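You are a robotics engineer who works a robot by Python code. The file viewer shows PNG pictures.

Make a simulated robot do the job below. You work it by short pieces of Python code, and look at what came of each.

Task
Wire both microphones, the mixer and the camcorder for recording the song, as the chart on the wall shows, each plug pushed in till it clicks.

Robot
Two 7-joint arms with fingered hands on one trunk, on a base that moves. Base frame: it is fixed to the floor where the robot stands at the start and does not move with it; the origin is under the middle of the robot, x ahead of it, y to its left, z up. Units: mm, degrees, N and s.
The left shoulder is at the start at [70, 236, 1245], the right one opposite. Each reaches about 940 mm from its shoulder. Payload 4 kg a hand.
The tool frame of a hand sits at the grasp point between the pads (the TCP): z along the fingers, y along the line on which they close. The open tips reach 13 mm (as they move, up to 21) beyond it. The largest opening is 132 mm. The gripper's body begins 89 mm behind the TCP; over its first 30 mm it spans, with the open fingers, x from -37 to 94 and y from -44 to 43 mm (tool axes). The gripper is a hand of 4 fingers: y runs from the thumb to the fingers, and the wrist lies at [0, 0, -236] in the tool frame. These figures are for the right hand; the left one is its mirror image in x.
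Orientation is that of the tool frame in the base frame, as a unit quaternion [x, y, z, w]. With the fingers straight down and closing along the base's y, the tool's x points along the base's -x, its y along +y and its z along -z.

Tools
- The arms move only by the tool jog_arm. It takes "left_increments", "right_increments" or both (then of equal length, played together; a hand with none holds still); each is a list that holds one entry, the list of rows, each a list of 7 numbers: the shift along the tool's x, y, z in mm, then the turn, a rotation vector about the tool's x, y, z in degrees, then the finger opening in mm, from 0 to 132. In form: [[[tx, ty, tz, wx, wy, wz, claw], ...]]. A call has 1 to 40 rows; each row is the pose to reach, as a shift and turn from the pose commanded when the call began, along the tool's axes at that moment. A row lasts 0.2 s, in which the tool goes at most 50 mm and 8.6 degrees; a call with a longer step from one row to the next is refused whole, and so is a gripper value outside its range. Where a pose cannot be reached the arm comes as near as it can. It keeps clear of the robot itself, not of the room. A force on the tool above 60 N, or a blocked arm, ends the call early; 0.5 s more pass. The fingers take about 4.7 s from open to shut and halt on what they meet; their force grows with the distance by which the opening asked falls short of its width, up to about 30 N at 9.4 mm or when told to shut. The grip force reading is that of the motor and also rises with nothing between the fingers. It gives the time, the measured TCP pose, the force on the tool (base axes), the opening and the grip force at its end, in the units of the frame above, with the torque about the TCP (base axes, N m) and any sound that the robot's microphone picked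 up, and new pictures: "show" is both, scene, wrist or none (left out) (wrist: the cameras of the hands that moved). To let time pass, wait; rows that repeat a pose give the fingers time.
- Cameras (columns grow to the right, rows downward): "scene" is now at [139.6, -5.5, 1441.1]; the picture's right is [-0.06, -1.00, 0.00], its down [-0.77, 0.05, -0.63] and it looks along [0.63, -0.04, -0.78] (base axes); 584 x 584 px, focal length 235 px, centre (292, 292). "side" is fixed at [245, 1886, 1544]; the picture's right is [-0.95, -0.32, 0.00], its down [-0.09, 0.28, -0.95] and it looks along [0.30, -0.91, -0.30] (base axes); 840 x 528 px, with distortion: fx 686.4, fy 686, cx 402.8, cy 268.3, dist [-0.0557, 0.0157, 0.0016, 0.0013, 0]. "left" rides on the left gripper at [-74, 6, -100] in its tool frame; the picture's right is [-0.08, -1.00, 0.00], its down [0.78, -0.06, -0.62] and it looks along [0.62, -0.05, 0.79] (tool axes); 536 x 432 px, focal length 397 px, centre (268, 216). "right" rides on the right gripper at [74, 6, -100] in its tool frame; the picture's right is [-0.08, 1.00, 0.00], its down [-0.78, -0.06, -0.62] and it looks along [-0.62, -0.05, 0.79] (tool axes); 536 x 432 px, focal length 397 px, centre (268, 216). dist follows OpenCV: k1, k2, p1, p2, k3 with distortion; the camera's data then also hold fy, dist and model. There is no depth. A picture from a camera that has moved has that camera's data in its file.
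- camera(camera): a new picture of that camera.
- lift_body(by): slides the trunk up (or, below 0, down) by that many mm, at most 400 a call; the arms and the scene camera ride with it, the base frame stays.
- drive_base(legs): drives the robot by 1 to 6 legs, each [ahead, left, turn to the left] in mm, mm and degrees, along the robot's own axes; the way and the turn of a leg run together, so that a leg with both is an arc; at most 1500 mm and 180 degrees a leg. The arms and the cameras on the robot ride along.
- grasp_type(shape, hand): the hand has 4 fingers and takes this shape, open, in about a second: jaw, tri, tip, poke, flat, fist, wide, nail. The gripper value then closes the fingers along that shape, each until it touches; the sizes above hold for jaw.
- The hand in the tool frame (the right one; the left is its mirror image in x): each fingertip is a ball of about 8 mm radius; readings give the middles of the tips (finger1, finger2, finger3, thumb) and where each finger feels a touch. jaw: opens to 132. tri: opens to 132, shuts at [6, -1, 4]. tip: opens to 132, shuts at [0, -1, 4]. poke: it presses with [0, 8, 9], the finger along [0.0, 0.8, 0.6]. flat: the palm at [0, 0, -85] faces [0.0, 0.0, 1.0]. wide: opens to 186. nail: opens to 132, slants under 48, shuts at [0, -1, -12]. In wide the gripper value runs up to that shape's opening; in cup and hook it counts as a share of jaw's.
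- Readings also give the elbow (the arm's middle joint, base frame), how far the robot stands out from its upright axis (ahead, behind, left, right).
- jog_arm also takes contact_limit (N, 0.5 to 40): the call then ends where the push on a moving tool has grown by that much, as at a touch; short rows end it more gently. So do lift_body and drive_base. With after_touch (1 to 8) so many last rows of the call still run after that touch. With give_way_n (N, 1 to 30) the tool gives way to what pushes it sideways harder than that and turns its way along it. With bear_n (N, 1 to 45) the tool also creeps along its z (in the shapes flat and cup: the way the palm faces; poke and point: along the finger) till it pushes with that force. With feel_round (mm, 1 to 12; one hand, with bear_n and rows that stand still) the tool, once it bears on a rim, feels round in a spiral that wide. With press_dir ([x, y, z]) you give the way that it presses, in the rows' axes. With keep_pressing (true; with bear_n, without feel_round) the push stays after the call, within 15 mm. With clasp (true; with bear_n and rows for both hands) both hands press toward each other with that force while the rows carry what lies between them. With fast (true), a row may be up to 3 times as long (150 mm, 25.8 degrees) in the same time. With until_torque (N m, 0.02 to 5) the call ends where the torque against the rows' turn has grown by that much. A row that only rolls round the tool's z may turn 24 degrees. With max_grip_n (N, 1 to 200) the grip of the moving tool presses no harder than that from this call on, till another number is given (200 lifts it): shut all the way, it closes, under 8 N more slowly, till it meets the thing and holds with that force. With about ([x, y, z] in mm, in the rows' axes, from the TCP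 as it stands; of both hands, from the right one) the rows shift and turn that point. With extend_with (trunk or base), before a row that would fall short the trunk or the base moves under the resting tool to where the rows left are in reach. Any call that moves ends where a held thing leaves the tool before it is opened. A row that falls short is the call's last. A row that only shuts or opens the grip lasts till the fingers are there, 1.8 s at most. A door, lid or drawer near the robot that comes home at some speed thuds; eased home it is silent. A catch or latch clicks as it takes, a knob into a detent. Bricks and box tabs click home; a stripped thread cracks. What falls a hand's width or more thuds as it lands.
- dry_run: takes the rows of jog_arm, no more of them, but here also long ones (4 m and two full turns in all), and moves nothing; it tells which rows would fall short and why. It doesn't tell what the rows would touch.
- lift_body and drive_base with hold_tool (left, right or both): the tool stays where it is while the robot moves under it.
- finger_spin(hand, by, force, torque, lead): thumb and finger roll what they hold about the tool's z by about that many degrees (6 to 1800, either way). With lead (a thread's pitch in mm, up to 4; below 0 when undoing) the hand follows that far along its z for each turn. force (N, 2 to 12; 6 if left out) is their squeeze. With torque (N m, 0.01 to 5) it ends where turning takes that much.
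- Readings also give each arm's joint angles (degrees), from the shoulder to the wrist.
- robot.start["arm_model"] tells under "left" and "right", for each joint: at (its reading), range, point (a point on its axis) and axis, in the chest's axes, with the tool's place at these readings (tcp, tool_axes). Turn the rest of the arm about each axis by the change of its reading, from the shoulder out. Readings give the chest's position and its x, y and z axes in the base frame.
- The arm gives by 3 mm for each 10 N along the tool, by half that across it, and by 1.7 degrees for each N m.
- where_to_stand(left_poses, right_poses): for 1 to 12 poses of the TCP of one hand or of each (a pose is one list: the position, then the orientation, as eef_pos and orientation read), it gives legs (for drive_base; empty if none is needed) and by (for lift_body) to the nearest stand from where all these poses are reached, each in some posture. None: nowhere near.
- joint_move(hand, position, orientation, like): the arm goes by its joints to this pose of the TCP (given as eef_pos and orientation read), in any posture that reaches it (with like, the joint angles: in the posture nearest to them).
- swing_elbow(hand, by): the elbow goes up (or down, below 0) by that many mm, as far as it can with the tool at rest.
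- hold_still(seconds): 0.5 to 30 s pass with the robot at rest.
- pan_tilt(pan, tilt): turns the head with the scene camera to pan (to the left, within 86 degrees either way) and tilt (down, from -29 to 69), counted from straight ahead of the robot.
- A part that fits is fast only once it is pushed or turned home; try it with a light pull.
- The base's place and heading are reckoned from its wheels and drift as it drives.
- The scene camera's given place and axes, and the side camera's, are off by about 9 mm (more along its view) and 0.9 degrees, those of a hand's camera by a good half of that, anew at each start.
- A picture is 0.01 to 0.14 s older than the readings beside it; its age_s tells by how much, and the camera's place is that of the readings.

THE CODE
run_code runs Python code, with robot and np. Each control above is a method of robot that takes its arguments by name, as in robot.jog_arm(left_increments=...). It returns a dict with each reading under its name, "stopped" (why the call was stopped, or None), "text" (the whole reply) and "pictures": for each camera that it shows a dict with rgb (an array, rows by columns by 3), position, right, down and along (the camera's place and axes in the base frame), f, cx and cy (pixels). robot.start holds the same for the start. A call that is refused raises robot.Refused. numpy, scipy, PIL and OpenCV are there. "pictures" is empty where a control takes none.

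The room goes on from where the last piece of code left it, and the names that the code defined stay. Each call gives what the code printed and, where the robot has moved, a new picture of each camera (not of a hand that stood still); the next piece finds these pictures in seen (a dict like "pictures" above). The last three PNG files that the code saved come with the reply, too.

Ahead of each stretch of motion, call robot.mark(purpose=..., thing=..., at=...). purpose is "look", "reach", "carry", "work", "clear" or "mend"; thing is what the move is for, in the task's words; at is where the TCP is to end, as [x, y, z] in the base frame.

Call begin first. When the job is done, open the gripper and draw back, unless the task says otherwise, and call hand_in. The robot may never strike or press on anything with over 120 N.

Request:
begin()

```text
The code runs in /workdir/runs/start0.
clock: 0.0
left_eef_pos: [555.2, 161.6, 1072.8]
left_orientation: [0.0, 1.0, 0.0, 0.0]
left_wrist_force: [-0.7, -0.4, -0.3]
left_torque: [0.02, 0.0, 0.0]
left_gripper_width: 132.1
left_grasp_force: 0.0
left_shape: jaw
left_fingertips: [[-23.1, 73.8, 4.7], [-0.3, 74.1, 4.6], [23.2, 74.2, 4.6], [0.6, -76.3, 4.2]]
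left_joint angles: [122.4, 27.2, -113.8, 93.7, -80.4, 27.8, -117.1]
left_elbow: [350.7, 370.5, 1406.0]
right_eef_pos: [445.8, -190.0, 1068.3]
right_orientation: [0.0, 1.0, 0.0, 0.0]
right_wrist_force: [-0.6, -0.5, -0.4]
right_torque: [0.0, 0.02, 0.0]
right_gripper_width: 132.0
right_grasp_force: 0.0
right_shape: jaw
right_fingertips: [[22.8, 73.8, 5.7], [-0.1, 73.8, 4.6], [-23.0, 73.7, 4.8], [-0.4, -75.0, 3.8]]
right_joint angles: [123.6, 41.8, -105.5, 121.0, -83.7, 24.8, 77.2]
right_elbow: [307.4, -442.3, 1393.3]
trunk travel left (down, up): [-725.0, 215.0]
robot x, y, heading: [0.1, -1.0, -0.1]
stands out: [656.0, 288.0, 448.0, 519.0]
chest position: [5.2, 0.1, 1245.0]
chest axes: [[1.0, 0.0, -0.0037], [0.0, 1.0, 0.0002], [0.0037, -0.0002, 1.0]]
head pan, tilt: [-3.5, 50.6]
at 0 s; pictures: scene, right, left, side
```

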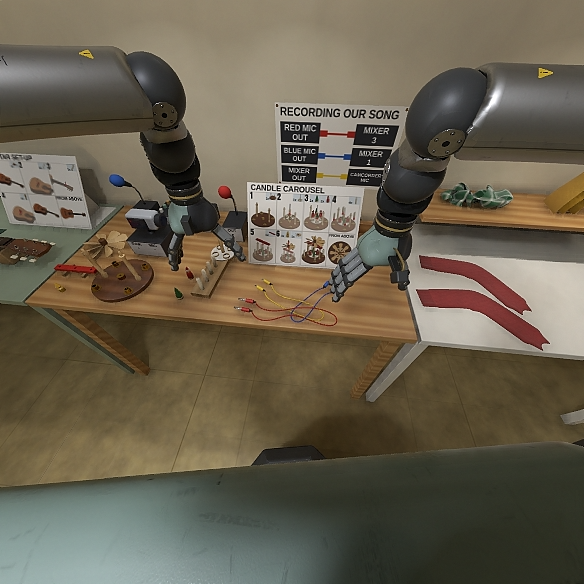

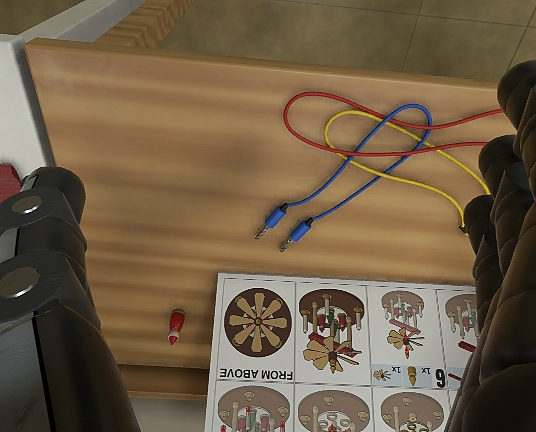

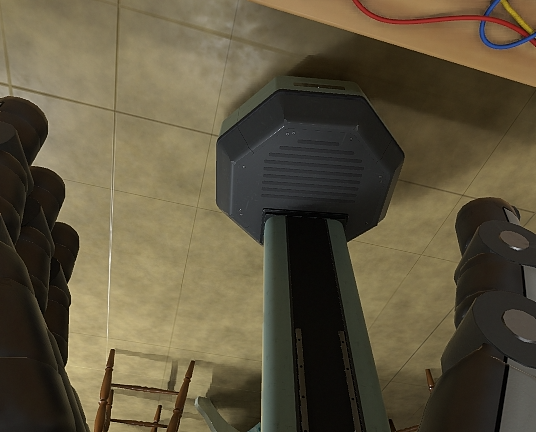

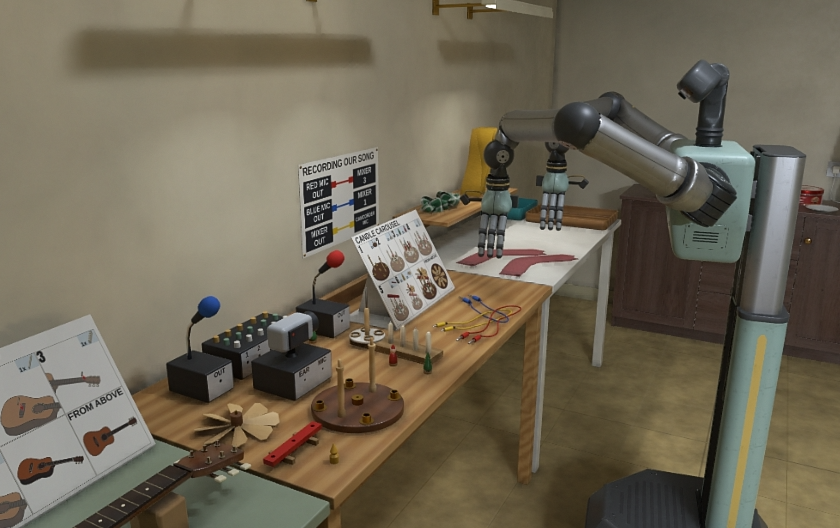

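```python
import numpy as np, cv2, os
from PIL import Image
print(os.getcwd())
print(robot.start.keys())
print(robot.start['text'])
print(robot.start['arm_model'])
for k,p in robot.start['pictures'].items():
    print(k,{a:(b if a!='rgb' else b.shape) for a,b in p.items()})
def crop(p,box,s,name):
    im=Image.fromarray(p['rgb'] if isinstance(p,dict) else p).crop(box)
    im=im.resize((int(im.width*s),int(im.height*s)),Image.BICUBIC); im.save(name)
P0=robot.start['pictures']
crop(P0['scene'],(70,90,420,340),4,'a.png')
crop(P0['side'],(140,130,560,480),3.4,'b.png')
print([m for m in dir(robot) if not m.startswith('_')])
```

```text
/workdir/runs/start0
dict_keys(['stopped', 'text', 'clock', 'left_eef_pos', 'left_orientation', 'left_wrist_force', 'left_torque', 'left_gripper_width', 'left_grasp_force', 'left_shape', 'left_fingertips', 'left_joint angles', 'left_elbow', 'right_eef_pos', 'right_orientation', 'right_wrist_force', 'right_torque', 'right_gripper_width', 'right_grasp_force', 'right_shape', 'right_fingertips', 'right_joint angles', 'right_elbow', 'trunk travel left (down, up)', 'robot x, y, heading', 'stands out', 'chest position', 'chest axes', 'head pan, tilt', 'pictures', 'arm_model'])
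clock: 0.0
left_eef_pos: [555.2, 161.6, 1072.8]
left_orientation: [0.0, 1.0, 0.0, 0.0]
left_wrist_force: [-0.7, -0.4, -0.3]
left_torque: [0.02, 0.0, 0.0]
left_gripper_width: 132.1
left_grasp_force: 0.0
left_shape: jaw
left_fingertips: [[-23.1, 73.8, 4.7], [-0.3, 74.1, 4.6], [23.2, 74.2, 4.6], [0.6, -76.3, 4.2]]
left_joint angles: [122.4, 27.2, -113.8, 93.7, -80.4, 27.8, -117.1]
left_elbow: [350.7, 370.5, 1406.0]
right_eef_pos: [445.8, -190.0, 1068.3]
right_orientation: [0.0, 1.0, 0.0, 0.0]
right_wrist_force: [-0.6, -0.5, -0.4]
right_torque: [0.0, 0.02, 0.0]
right_gripper_width: 132.0
right_grasp_force: 0.0
right_shape: jaw
right_fingertips: [[22.8, 73.8, 5.7], [-0.1, 73.8, 4.6], [-23.0, 73.7, 4.8], [-0.4, -75.0, 3.8]]
right_joint angles: [123.6, 41.8, -105.5, 121.0, -83.7, 24.8, 77.2]
right_elbow: [307.4, -442.3, 1393.3]
trunk travel left (down, up): [-725.0, 215.0]
robot x, y, heading: [0.1, -1.0, -0.1]
stands out: [656.0, 288.0, 448.0, 519.0]
chest position: [5.2, 0.1, 1245.0]
chest axes: [[1.0, 0.0, -0.0037], [0.0, 1.0, 0.0002], [0.0037, -0.0002, 1.0]]
head pan, tilt: [-3.5, 50.6]
{'left': {'at': [122.4, 27.18, -113.76, 93.71, -80.4, 27.82, -117.13], 'range': [[-66.0, 170.0], [-23.0, 147.0], [-147.0, 147.0], [2.0, 144.0], [-84.0, 84.0], [-115.0, 115.0], [-172.0, 172.0]], 'point': [[65.4, 162.6, 0.5], [65.4, 235.8, 0.5], [143.5, 283.4, 50.4], [343.6, 369.0, 163.4], [513.8, 145.7, 137.6], [546.8, 162.4, 68.4], [547.1, 162.4, 13.4]], 'axis': [[0.0, -1.0, 0.0002], [-0.5389, 0.0002, 0.8424], [-0.7494, -0.4569, -0.4793], [0.3382, 0.3582, -0.8702], [-0.7846, -0.4033, -0.4709], [-0.456, 0.89, -0.0024], [-0.0053, 0.0, 1.0]], 'slides': [False, False, False, False, False, False, False], 'tcp': [548.0, 162.4, -167.9], 'tool_axes': [[-1.0, 0.0, -0.0053], [0.0, 1.0, 0.0], [0.0053,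 0.0, -1.0]]}, 'right': {'at': [123.57, 41.8, -105.54, 120.97, -83.7, 24.76, 77.16], 'range': [[-66.0, 170.0], [-23.0, 147.0], [-147.0, 147.0], [2.0, 144.0], [-84.0, 84.0], [-115.0, 115.0], [-172.0, 172.0]], 'point': [[65.4, -162.0, 0.6], [65.4, -235.2, 0.6], [130.0, -304.7, 43.8], [302.1, -444.1, 148.8], [404.5, -181.8, 134.6], [437.0, -189.2, 63.5], [437.3, -189.2, 8.5]], 'axis': [[0.0, -1.0, 0.0002], [0.556, -0.0002, -0.8312], [0.6197, -0.6664, 0.4147], [-0.3872, 0.2, 0.9], [0.8826, -0.2018, 0.4245], [0.2224, 0.9749, 0.001], [0.0064, -0.0004, -1.0]], 'slides': [False, False, False, False, False, False, False], 'tcp': [438.5, -189.3, -172.8], 'tool_axes': [[-1.0, 0.0003, -0.0064], [0.0003, 1.0, -0.0004], [0.0064, -0.0004, -1.0]]}}
scene {'position': array([ 139.6,   -5.5, 1441.1]), 'right': array([-0.0609, -0.9981,  0.    ]), 'down': array([-0.7741,  0.0473, -0.6314]), 'along': array([ 0.6302, -0.0384, -0.7755]), 'f': 235.2, 'cx': 292.0, 'cy': 292.0, 'age_s': 0.036, 'rgb': (584, 584, 3)}
right {'position': array([ 372.7, -184.7, 1169. ]), 'right': array([0.0776, 0.997 , 0.001 ]), 'down': array([ 0.7856, -0.0618,  0.6156]), 'along': array([ 0.6138, -0.0469, -0.788 ]), 'f': 397.1, 'cx': 268.0, 'cy': 216.0, 'age_s': 0.032, 'rgb': (432, 536, 3)}
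left {'position': array([ 629.8,  167.6, 1173.5]), 'right': array([ 7.71e-02, -9.97e-01, -9.00e-04]), 'down': array([-0.7843, -0.0613,  0.6174]), 'along': array([-0.6156, -0.0468, -0.7867]), 'f': 397.1, 'cx': 268.0, 'cy': 216.0, 'age_s': 0.056, 'rgb': (432, 536, 3)}
side {'position': array([ 245., 1886., 1544.]), 'right': array([-0.9487, -0.316 ,  0.    ]), 'down': array([-0.094 ,  0.2822, -0.9547]), 'along': array([ 0.3017, -0.9058, -0.2974]), 'f': 686.4, 'cx': 402.8, 'cy': 268.3, 'fy': 686.0, 'dist': array([-0.0557,  0.0157,  0.0016,  0.0013,  0.    ]), 'model': 'radial', 'age_s': 0.097, 'rgb': (528, 840, 3)}
['Refused', 'start']
at 0 s; pictures: a.png, b.png
```

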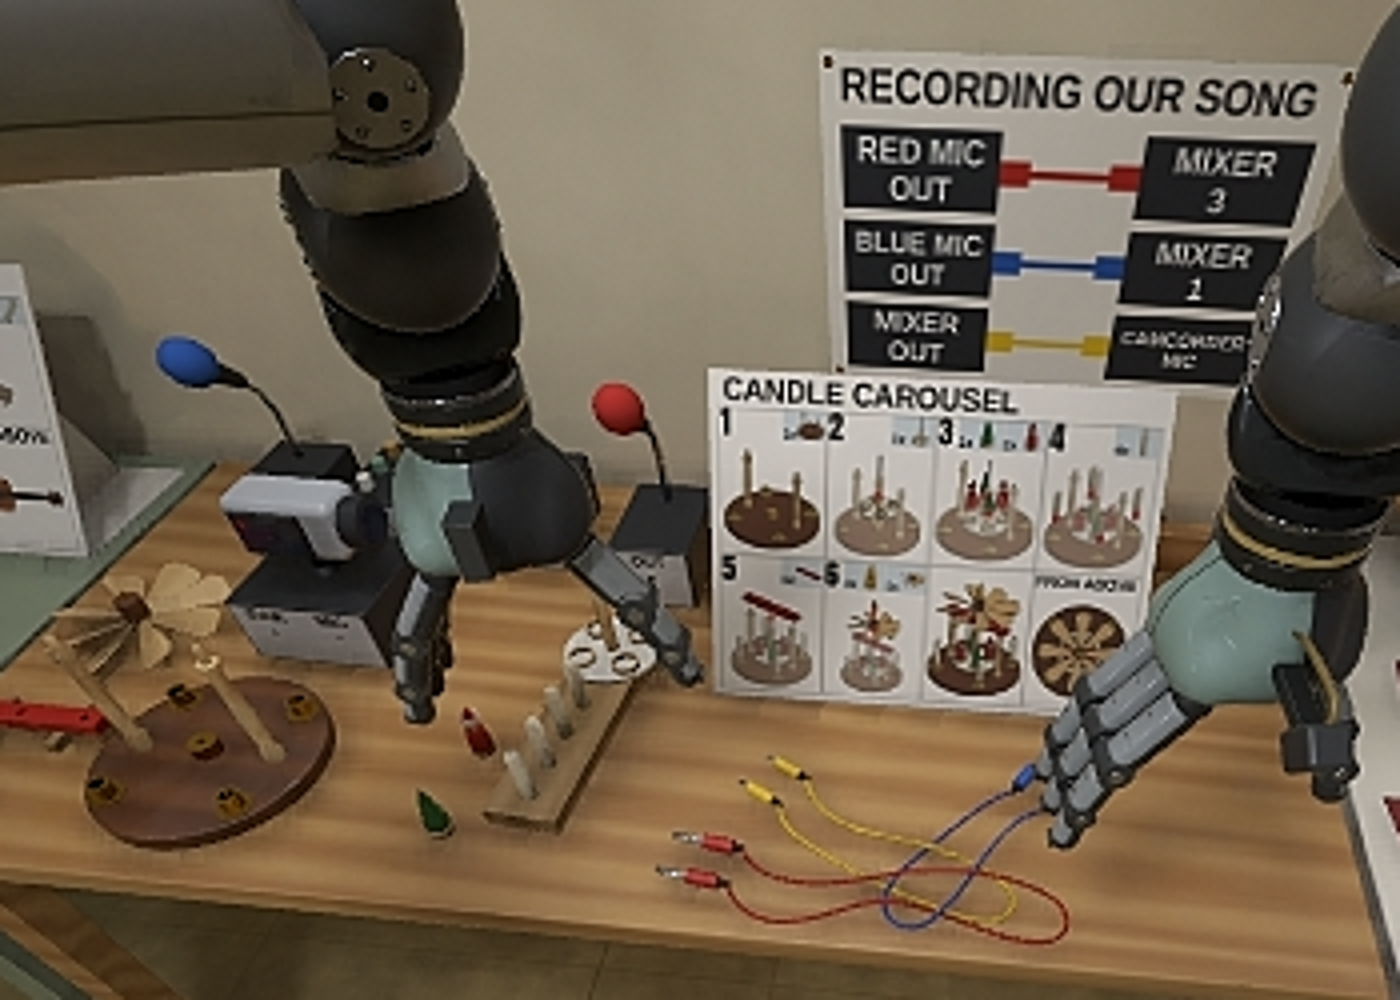

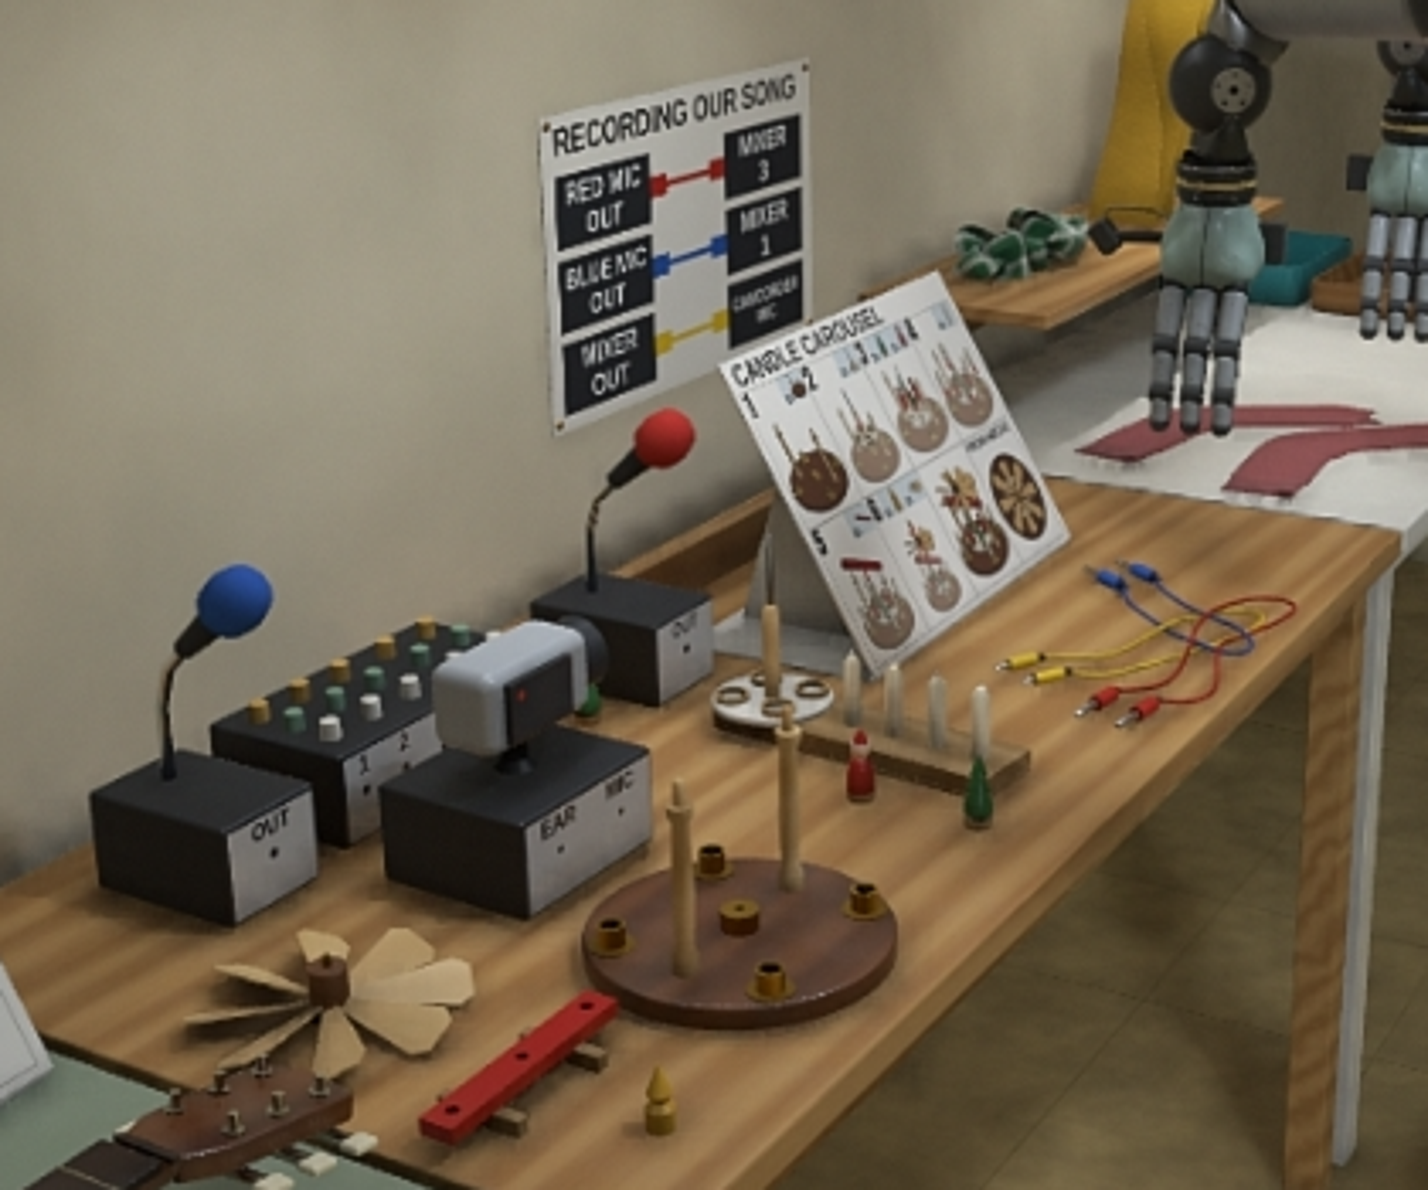

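```python
from scipy.spatial.transform import Rotation as Rot, Slerp
np.set_printoptions(precision=1,suppress=True,linewidth=160)
def ray(p,u,v):
    if 'dist' in p:
        K=np.array([[p['f'],0,p['cx']],[0,p['fy'],p['cy']],[0,0,1]])
        x,y=cv2.undistortPoints(np.array([[[u,v]]],float),K,np.array(p['dist']))[0,0]
    else:
        x,y=(u-p['cx'])/p['f'],(v-p['cy'])/p['f']
    d=np.array(p['along'])+x*np.array(p['right'])+y*np.array(p['down'])
    return np.array(p['position'],float),d/np.linalg.norm(d)
def proj(p,X):
    X=np.atleast_2d(np.array(X,float))-p['position']
    c=np.stack([X@p['right'],X@p['down'],X@p['along']],1)
    if 'dist' in p:
        K=np.array([[p['f'],0,p['cx']],[0,p['fy'],p['cy']],[0,0,1]])
        r=cv2.projectPoints(c,np.zeros(3),np.zeros(3),K,np.array(p['dist']))[0][:,0]
    else:
        r=np.stack([p['cx']+p['f']*c[:,0]/c[:,2],p['cy']+p['f']*c[:,1]/c[:,2]],1)
    return r[0] if len(r)==1 else r
def onz(p,u,v,z):
    o,d=ray(p,u,v); return o+d*(z-o[2])/d[2]
def tri(*obs):
    A=np.zeros((3,3));b=np.zeros(3);rs=[ray(*o) for o in obs]
    for o,d in rs:
        M=np.eye(3)-np.outer(d,d);A+=M;b+=M@o
    X=np.linalg.solve(A,b)
    return X,np.array([np.linalg.norm(np.cross(X-o,d)) for o,d in rs])
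sc,sd,rc,lc=P0['scene'],P0['side'],P0['right'],P0['left']
A=lambda u,v:(sc,70+u/4,90+v/4)
B=lambda u,v:(sd,140+u/3.4,130+v/3.4)
pts={'blueball':(A(187,361),B(235,600)),'redball':(A(618,408),B(665,438)),
'red1':(A(718,843),B(1103,698)),'red2':(A(702,879),B(1146,706)),
'yel1':(A(789,768),B(1024,662)),'yel2':(A(760,793),B(1051,675)),
'blue1':(A(1024,778),B(1108,579),(rc,275,217)),
'redmic sock':(A(652,581),B(687,648)),
'cam MIC':(A(331,642),B(621,811)),'cam EAR':(A(274,634),B(561,849)),
'cam TL':(A(229,603),B(527,824)),'cam TR':(A(358,615),B(650,746)),'cam BL':(A(261,655),B(529,916)),'cam BR':(A(386,667),B(651,836)),
'green tree base':(A(441,832),B(978,824)),'red fig':(A(484,752),B(860,797)),
'post1 top':(A(50,640),B(679,785)),'post2 top':(A(200,648),B(788,708)),
'candle1 top':(A(511,752),B(981,687)),'candle4 top':(A(570,668),B(851,655)),
'tablecorner':((sc,417,340),B(1398,533),(rc,26,42)),
}
for k,o in pts.items(): print(k,*tri(*o))
crop(rc,(230,60,536,280),4.5,'a.png')
crop(sd,(150,240,400,420),6,'b.png')
crop(sd,(410,280,540,360),10,'c.png')
```

```text
blueball [1125.4  638.6  994.9] [2.8 2.8]
redball [1005.3  196.   994.9] [2.8 2.8]
red1 [649.  113.6 779.2] [1.7 1.7]
red2 [609.7 124.8 781.6] [1.9 1.9]
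yel1 [735.   51.8 777.3] [1.3 1.3]
yel2 [703.8  78.1 779.4] [1.2 1.2]
blue1 [ 710.2 -185.8  766. ] [17.  11.7 22. ]
redmic sock [988.7 198.2 810.7] [4.3 4.3]
cam MIC [905.  510.9 814. ] [4.7 4.7]
cam EAR [922.2 573.9 811.9] [3.8 3.8]
cam TL [931.5 604.9 844.5] [2.9 2.9]
cam TR [901.1 468.4 848.1] [3.5 3.5]
cam BL [931.8 608.1 776.3] [3.2 3.2]
cam BR [902.4 470.3 777.7] [2.6 2.6]
green tree base [683.2 364.3 772.5] [2.8 2.8]
red fig [782.1 347.1 771.4] [3.6 3.6]
post1 top [792.9 660.9 918.7] [3.1 3.1]
post2 top [770.9 528.1 920.9] [2.2 2.2]
candle1 top [706.  283.4 848.1] [2.4 2.4]
candle4 top [820.6 251.8 844.2] [6.8 6.8]
tablecorner [ 463.  -419.   773.1] [1.5 5.6 7.1]
at 0 s; pictures: a.png, b.png, c.png
```

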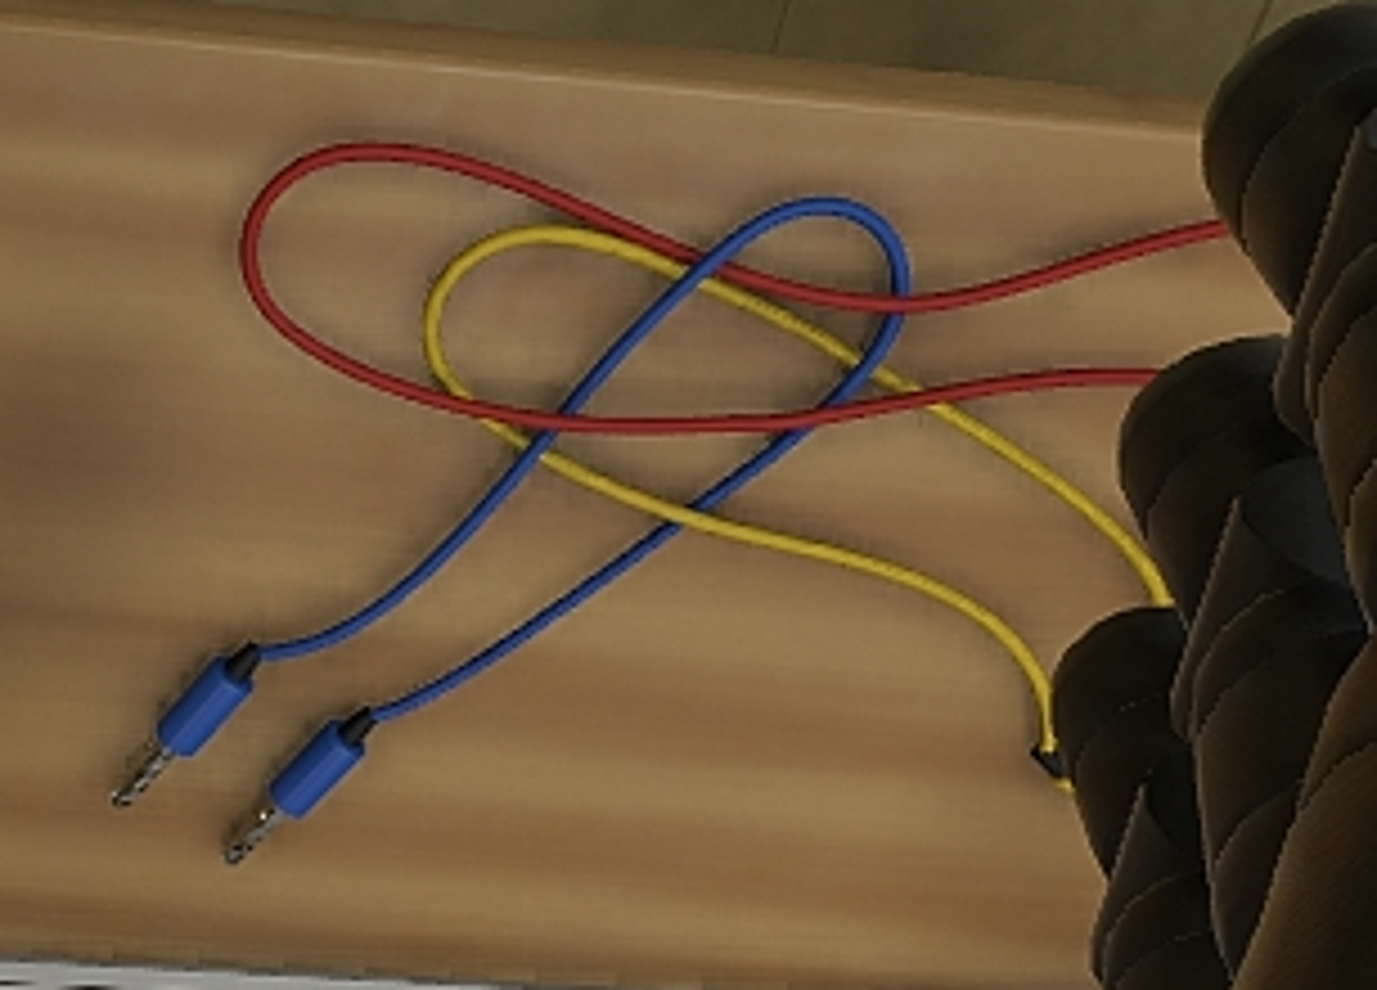

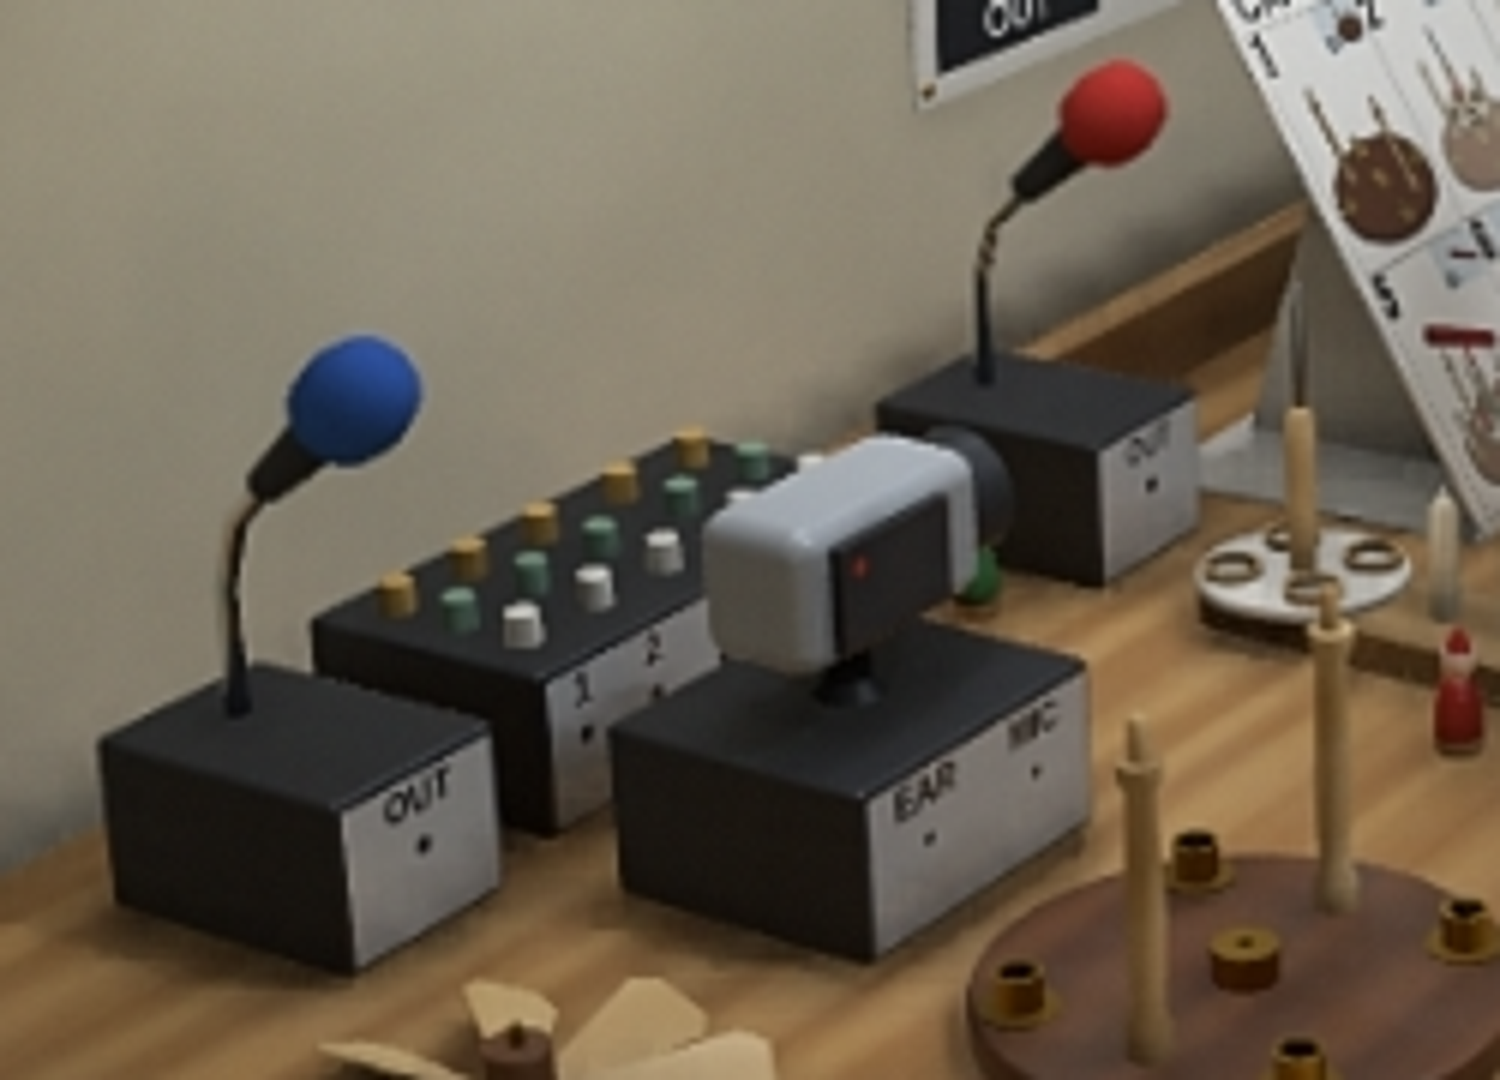

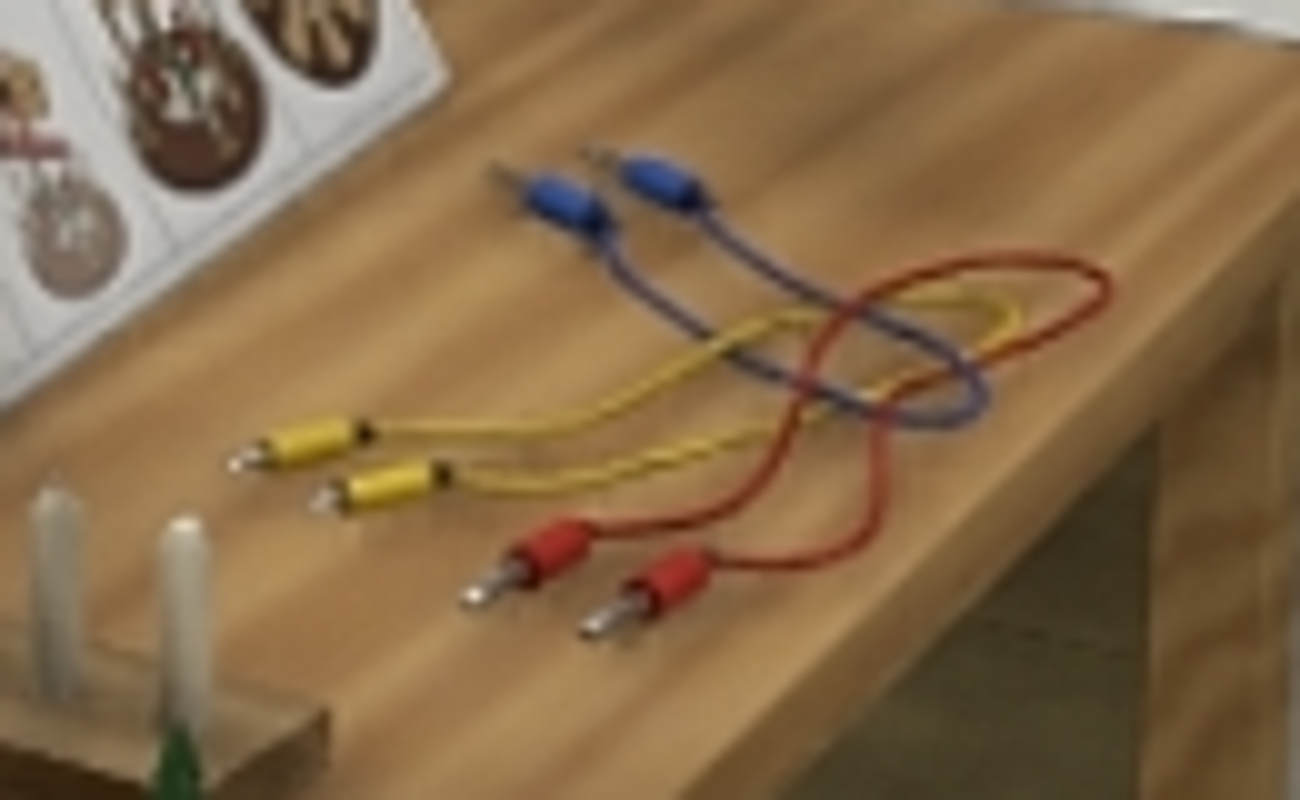

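```python
ZT=773
C=lambda u,v:(sd,150+u/6,240+v/6)
for k,o in {'edge1':B(1398,533),'edge2':B(700,1190),'edgeS1':(sc,417,340),'edgeS2':(sc,26,303)}.items(): print(k,onz(*o,ZT))
e=onz(sc,26,303,ZT)-onz(sc,417,340,ZT); print(np.degrees(np.arctan2(e[0],e[1])))
TH=np.radians(-12.3)
U=np.array([np.cos(TH),np.sin(TH),0]);W=np.array([-np.sin(TH),np.cos(TH),0]);Z=np.array([0,0,1.])
RT=np.stack([U,W,Z],1)
toT=lambda X:np.array(X)@RT
toB=lambda X:np.array(X,float)@RT.T
for k,o in pts.items(): print(k,toT(tri(*o)[0]))
for k,(o,z) in {'bm FL b':(C(356,972),0),'bm FR b':(C(499,882),0),'bm BL b':(C(116,902),0),'bm FL t':(C(340,811),70),'bm FR t':(C(491,730),70),'bm BL t':(C(100,741),70),'bm BR t':(C(255,663),70),'bm sock':(C(424,845),36),
'mx FL b':(C(556,833),0),'mx FL t':(C(544,681),70),'mx BL t':(C(312,622),70),'mx BR t':(C(695,433),70),'mx1':(C(588,734),36),'mx2':(C(658,692),36),
'cam FL b':(C(875,960),0),'cam FR b':(C(1088,820),0),'cam BL b':(C(620,886),0),'cam FL t':(C(868,798),70),'cam FR t':(C(1086,662),70),'cam BL t':(C(610,730),70),
'rm FL b':(C(1104,586),0),'rm FR b':(C(1198,529),0),'rm FL t':(C(1100,449),70),'rm FR t':(C(1196,393),70),'rm BL t':(C(877,405),70),'rm sock':(C(1151,485),36),
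'green2':(C(980,610),0),'disc':(C(1303,572),20),'needle':(C(1298,280),165)}.items(): print(k,toT(onz(*o,ZT+z)))
def ortho(p,z,ur,wr,s=1.0):
    us=np.arange(ur[1],ur[0],-1/s);ws=np.arange(wr[1],wr[0],-1/s)
    G=np.stack(np.meshgrid(us,ws,indexing='ij'),-1); X=toB(np.concatenate([G,np.full(G.shape[:2]+(1,),z)],-1).reshape(-1,3))
    uv=proj(p,X).reshape(G.shape).astype(np.float32)-0.5
    im=cv2.remap(p['rgb'],uv[...,0],uv[...,1],cv2.INTER_CUBIC)
    st=100 if s<2.5 else 20
    for u in range(int(np.ceil(ur[0]/st))*st,int(ur[1]),st):
        y=int((ur[1]-u)*s);cv2.line(im,(0,y),(12,y),(0,255,255),1);cv2.putText(im,str(u),(14,y+4),0,0.45,(0,255,255),1)
        for w in range(int(np.ceil(wr[0]/st))*st,int(wr[1]),st):
            x=int((wr[1]-w)*s);cv2.drawMarker(im,(x,y),(0,255,255),0,7,1)
    for w in range(int(np.ceil(wr[0]/st))*st,int(wr[1]),st):
        x=int((wr[1]-w)*s);cv2.putText(im,str(w),(x-14,14),0,0.45,(0,255,255),1)
    return im
Image.fromarray(ortho(sc,ZT,(480,1180),(-400,1100))).save('a.png')
Image.fromarray(ortho(sd,ZT,(480,1180),(-400,1100))).save('b.png')
```

```text
edge1 [ 468.7 -420.8  773. ]
edge2 [702.1 856.8 773. ]
edgeS1 [ 464.5 -418.6  773. ]
edgeS2 [689.7 901.3 773. ]
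9.681639385753478
blueball [963.5 863.7 994.9]
redball [940.5 405.7 994.9]
red1 [609.9 249.3 779.2]
red2 [569.1 251.8 781.6]
yel1 [707.1 207.2 777.3]
yel2 [671.  226.2 779.4]
blue1 [733.4 -30.2 766. ]
redmic sock [923.8 404.2 810.7]
cam MIC [775.4 691.9 814. ]
cam EAR [778.8 757.2 811.9]
cam TL [781.3 789.5 844.5]
cam TR [780.6 649.6 848.1]
cam BL [780.8 792.7 776.3]
cam BR [781.5 651.7 777.7]
green tree base [589.9 501.5 772.5]
red fig [690.2 505.7 771.4]
post1 top [633.9 814.7 918.7]
post2 top [640.7 680.2 920.9]
candle1 top [629.4 427.3 848.1]
candle4 top [748.2 420.9 844.2]
tablecorner [ 541.6 -310.7  773.1]
bm FL b [954.6 899.4 773. ]
bm FR b [960.8 814.3 773. ]
bm BL b [1081.1  908.   773. ]
bm FL t [953.2 900.7 843. ]
bm FR t [955.4 816.9 843. ]
bm BL t [1082.2  905.8  843. ]
bm BR t [1086.4  819.9  843. ]
bm sock [956.4 856.8 809. ]
mx FL b [971.9 769.3 773. ]
mx FL t [970.3 770.8 843. ]
mx BL t [1097.8  777.2  843. ]
mx BR t [1108.5  522.2  843. ]
mx1 [971.9 746.4 809. ]
mx2 [975.3 699.4 809. ]
cam FL b [787.7 786.7 773. ]
cam FR b [789.1 645.  773. ]
cam BL b [916.2 791.3 773. ]
cam FL t [786.7 786.8 843. ]
cam FR t [790.5 640.6 843. ]
cam BL t [914.4 792.1 843. ]
rm FL b [930.7 439.8 773. ]
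rm FR b [933.2 358.3 773. ]
rm FL t [930.2 440.2 843. ]
rm FR t [934.7 355.  843. ]
rm BL t [1058.1  447.9  843. ]
rm sock [933.6 395.9 809. ]
green2 [963.8 493.  773. ]
disc [832.4 416.4 793. ]
needle [830.9 418.7 938. ]
at 0 s; pictures: a.png, b.png
```

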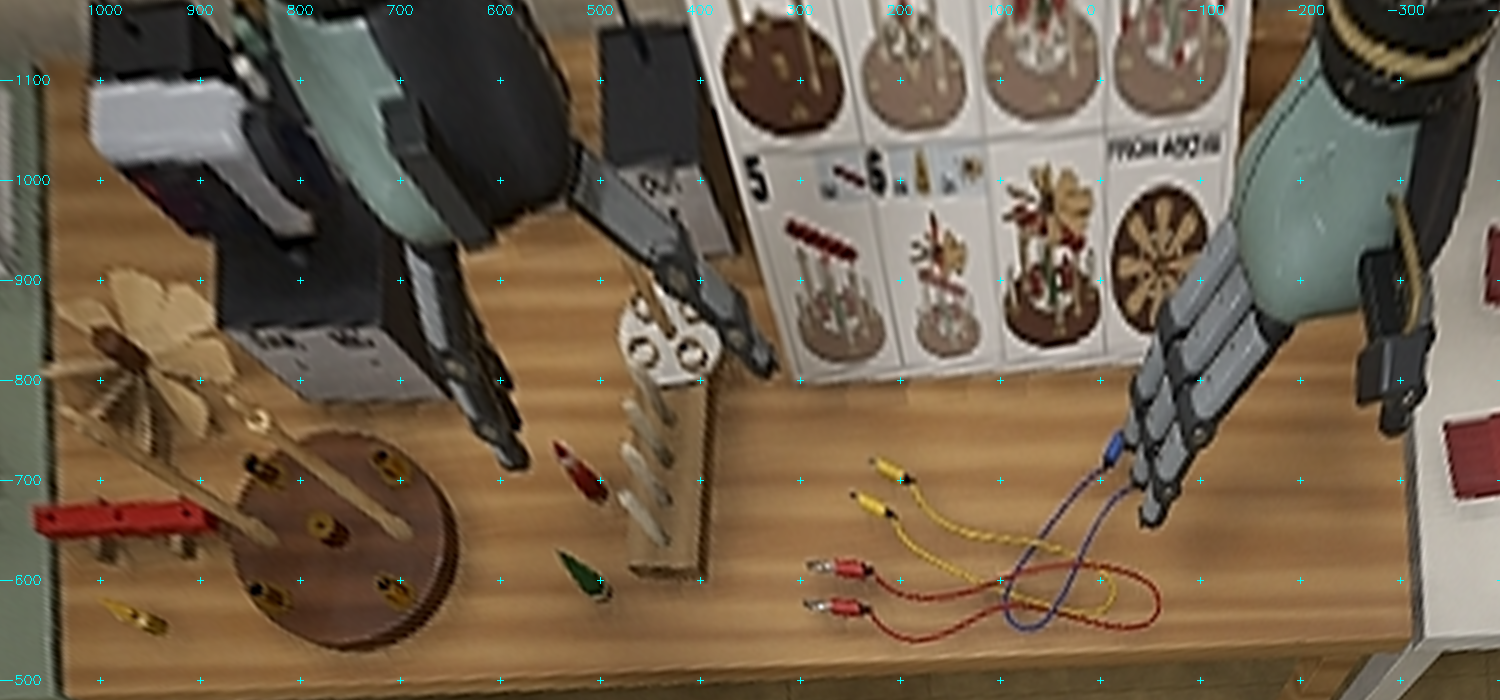

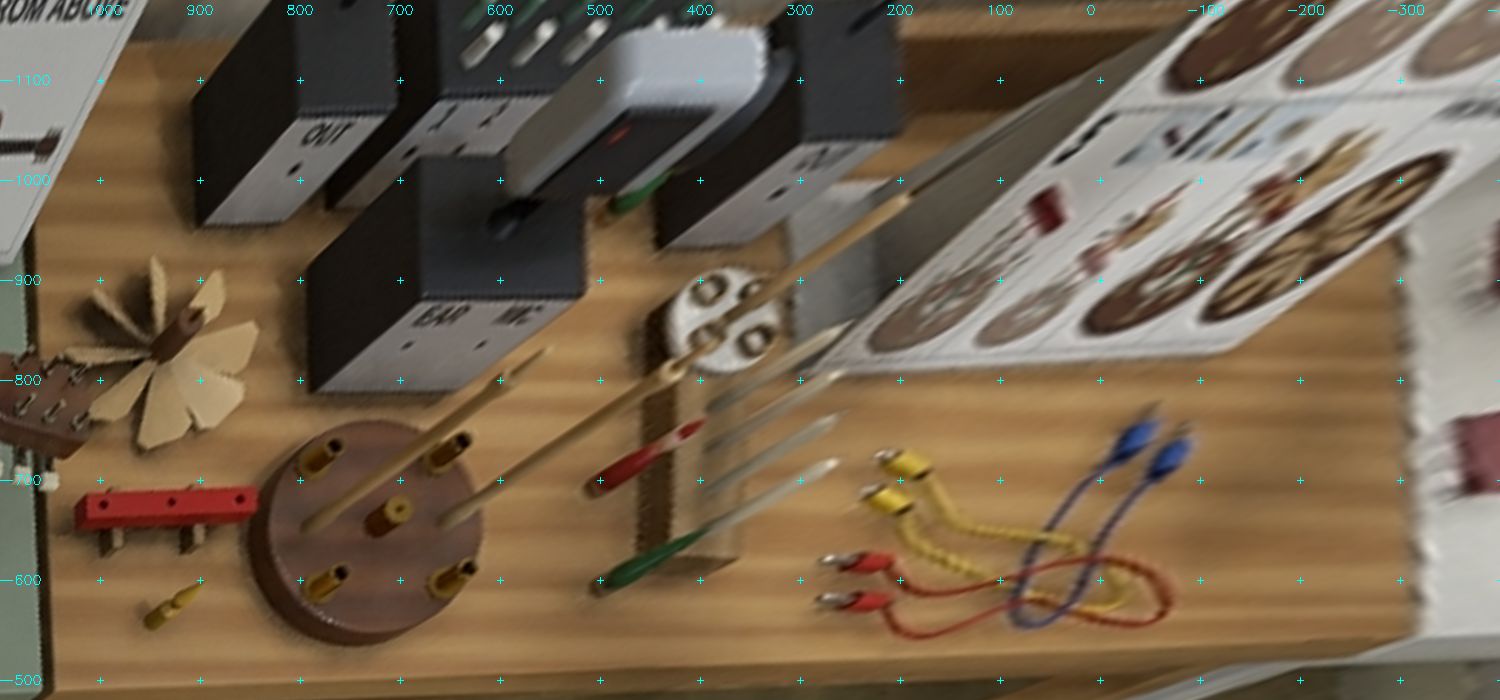

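```python
TH=np.radians(-10.2)
U=np.array([np.cos(TH),np.sin(TH),0]);W=np.array([-np.sin(TH),np.cos(TH),0])
RT=np.stack([U,W,Z],1)
for k,o in {'signTL':(A(709,367),B(719,362)),'signTR':(A(1176,392),B(936,271)),'signBL':(A(714,694),B(869,680))}.items(): X,e=tri(*o);print(k,toT(X),e)
R_=lambda u,v:(rc,230+u/4.5,60+v/4.5)
for n,l in {'b1':[(116,805),(170,742),(236,668),(255,648)],'b2':[(229,862),(283,803),(349,731),(368,712)]}.items():
    Q=np.array([onz(*R_(*q),ZT+7) for q in l]);print(n,toT(Q),np.linalg.norm(np.diff(Q,axis=0),axis=1))
LOG=[]   # (tag, camera, picture, state)
for k,p in P0.items(): LOG.append(('start',k,p,robot.start))
S=robot.start
def keep(r,tag=None):
    global S
    S={**S,**{k:v for k,v in r.items() if k not in('pictures',)}}
    for k,p in r['pictures'].items(): LOG.append((tag,k,p,S))
    return r
def shot(cam,tag=None,n=4):
    rs=[robot.camera(camera=cam) for i in range(n)]
    p=dict(rs[-1]['pictures'][cam]); p['rgb']=np.mean([r['pictures'][cam]['rgb'] for r in rs],0).round().astype(np.uint8)
    LOG.append((tag,cam,p,S)); return p
r=robot.camera(camera='right'); print(r['text'])
import time
```

```text
signTL [ 960.   278.5 1037.1] [3.5 3.5]
signTR [ 968.6 -137.7 1034.7] [3.8 3.8]
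signBL [813.  277.5 772.8] [4.6 4.6]
b1 [[741.  -97.  780. ]
 [716.1 -83.8 780. ]
 [688.4 -68.5 780. ]
 [681.2 -64.2 780. ]] [28.2 31.6  8.4]
b2 [[760.1 -61.7 780. ]
 [735.5 -49.  780. ]
 [707.1 -34.3 780. ]
 [699.9 -30.2 780. ]] [27.7 31.9  8.3]
taken
at 0 s; pictures: none, as the robot has not moved
```

```python
def base(): return np.array(S['robot x, y, heading'],float)
def leg_to(u,w,head):
    b=base(); T=toB([u,w,0])[:2]-b[:2]; h=np.radians(b[2]); d=np.array([[np.cos(h),np.sin(h)],[-np.sin(h),np.cos(h)]])@T
    th=np.radians(head-b[2])
    if abs(th)>1e-4:
        V=np.array([[np.sin(th),-(1-np.cos(th))],[1-np.cos(th),np.sin(th)]])/th; d=np.linalg.solve(V,d)
    return [float(d[0]),float(d[1]),float(np.degrees(th))]
def after_drive(X,u,w,head):
    b=base(); R=Rot.from_euler('z',head-b[2],degrees=True)
    return toB([u,w,0])+R.apply(np.array(X)-[b[0],b[1],0])
leg=leg_to(230,580,-10.2);print(leg)
robot.mark(purpose='reach',thing='camcorder',at=after_drive(S['left_eef_pos'],230,580,-10.2).tolist())
r=keep(robot.drive_base(legs=[leg]),'d1');print(r['text'])
P1={c:shot(c,'p1') for c in('scene','right','left','side')}
crop(P1['scene'],(120,150,420,420),4.5,'a.png')
crop(P1['right'],(0,0,536,432),2.6,'b.png')
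```

```text
[280.3351944879206, 559.2135770356856, -10.1]
clock: 4.0
left_eef_pos: [901.2, 598.7, 1072.2]
left_orientation: [0.079, 0.997, 0.0, -0.001]
left_wrist_force: [0.3, -0.1, 0.3]
left_torque: [0.0, 0.0, -0.02]
left_gripper_width: 132.1
left_grasp_force: 0.1
left_shape: jaw
left_fingertips: [[-23.1, 73.8, 4.7], [-0.3, 74.1, 4.6], [23.2, 74.2, 4.6], [0.6, -76.3, 4.2]]
left_joint angles: [122.4, 27.1, -113.8, 93.6, -80.4, 27.9, -117.2]
left_elbow: [727.9, 835.2, 1404.5]
right_eef_pos: [737.8, 269.7, 1069.1]
right_orientation: [0.081, 0.997, 0.0, -0.001]
right_wrist_force: [-0.6, 0.1, 0.1]
right_torque: [0.01, 0.0, -0.01]
right_gripper_width: 132.0
right_grasp_force: 0.0
right_shape: jaw
right_fingertips: [[22.8, 73.8, 5.7], [-0.1, 73.8, 4.6], [-23.0, 73.7, 4.8], [-0.4, -75.0, 3.8]]
right_joint angles: [123.6, 41.8, -105.6, 120.8, -83.7, 24.8, 77.0]
right_elbow: [557.2, 41.7, 1394.1]
trunk travel left (down, up): [-725.0, 215.0]
robot x, y, heading: [328.2, 527.1, -9.3]
stands out: [657.0, 288.0, 448.0, 518.0]
chest position: [331.7, 526.6, 1245.1]
chest axes: [[0.9873, -0.1589, -0.004], [0.1589, 0.9873, -0.0001], [0.0039, -0.0005, 1.0]]
head pan, tilt: [-3.5, 50.6]
at 4 s; pictures: scene, right, left, side, a.png, b.png
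```

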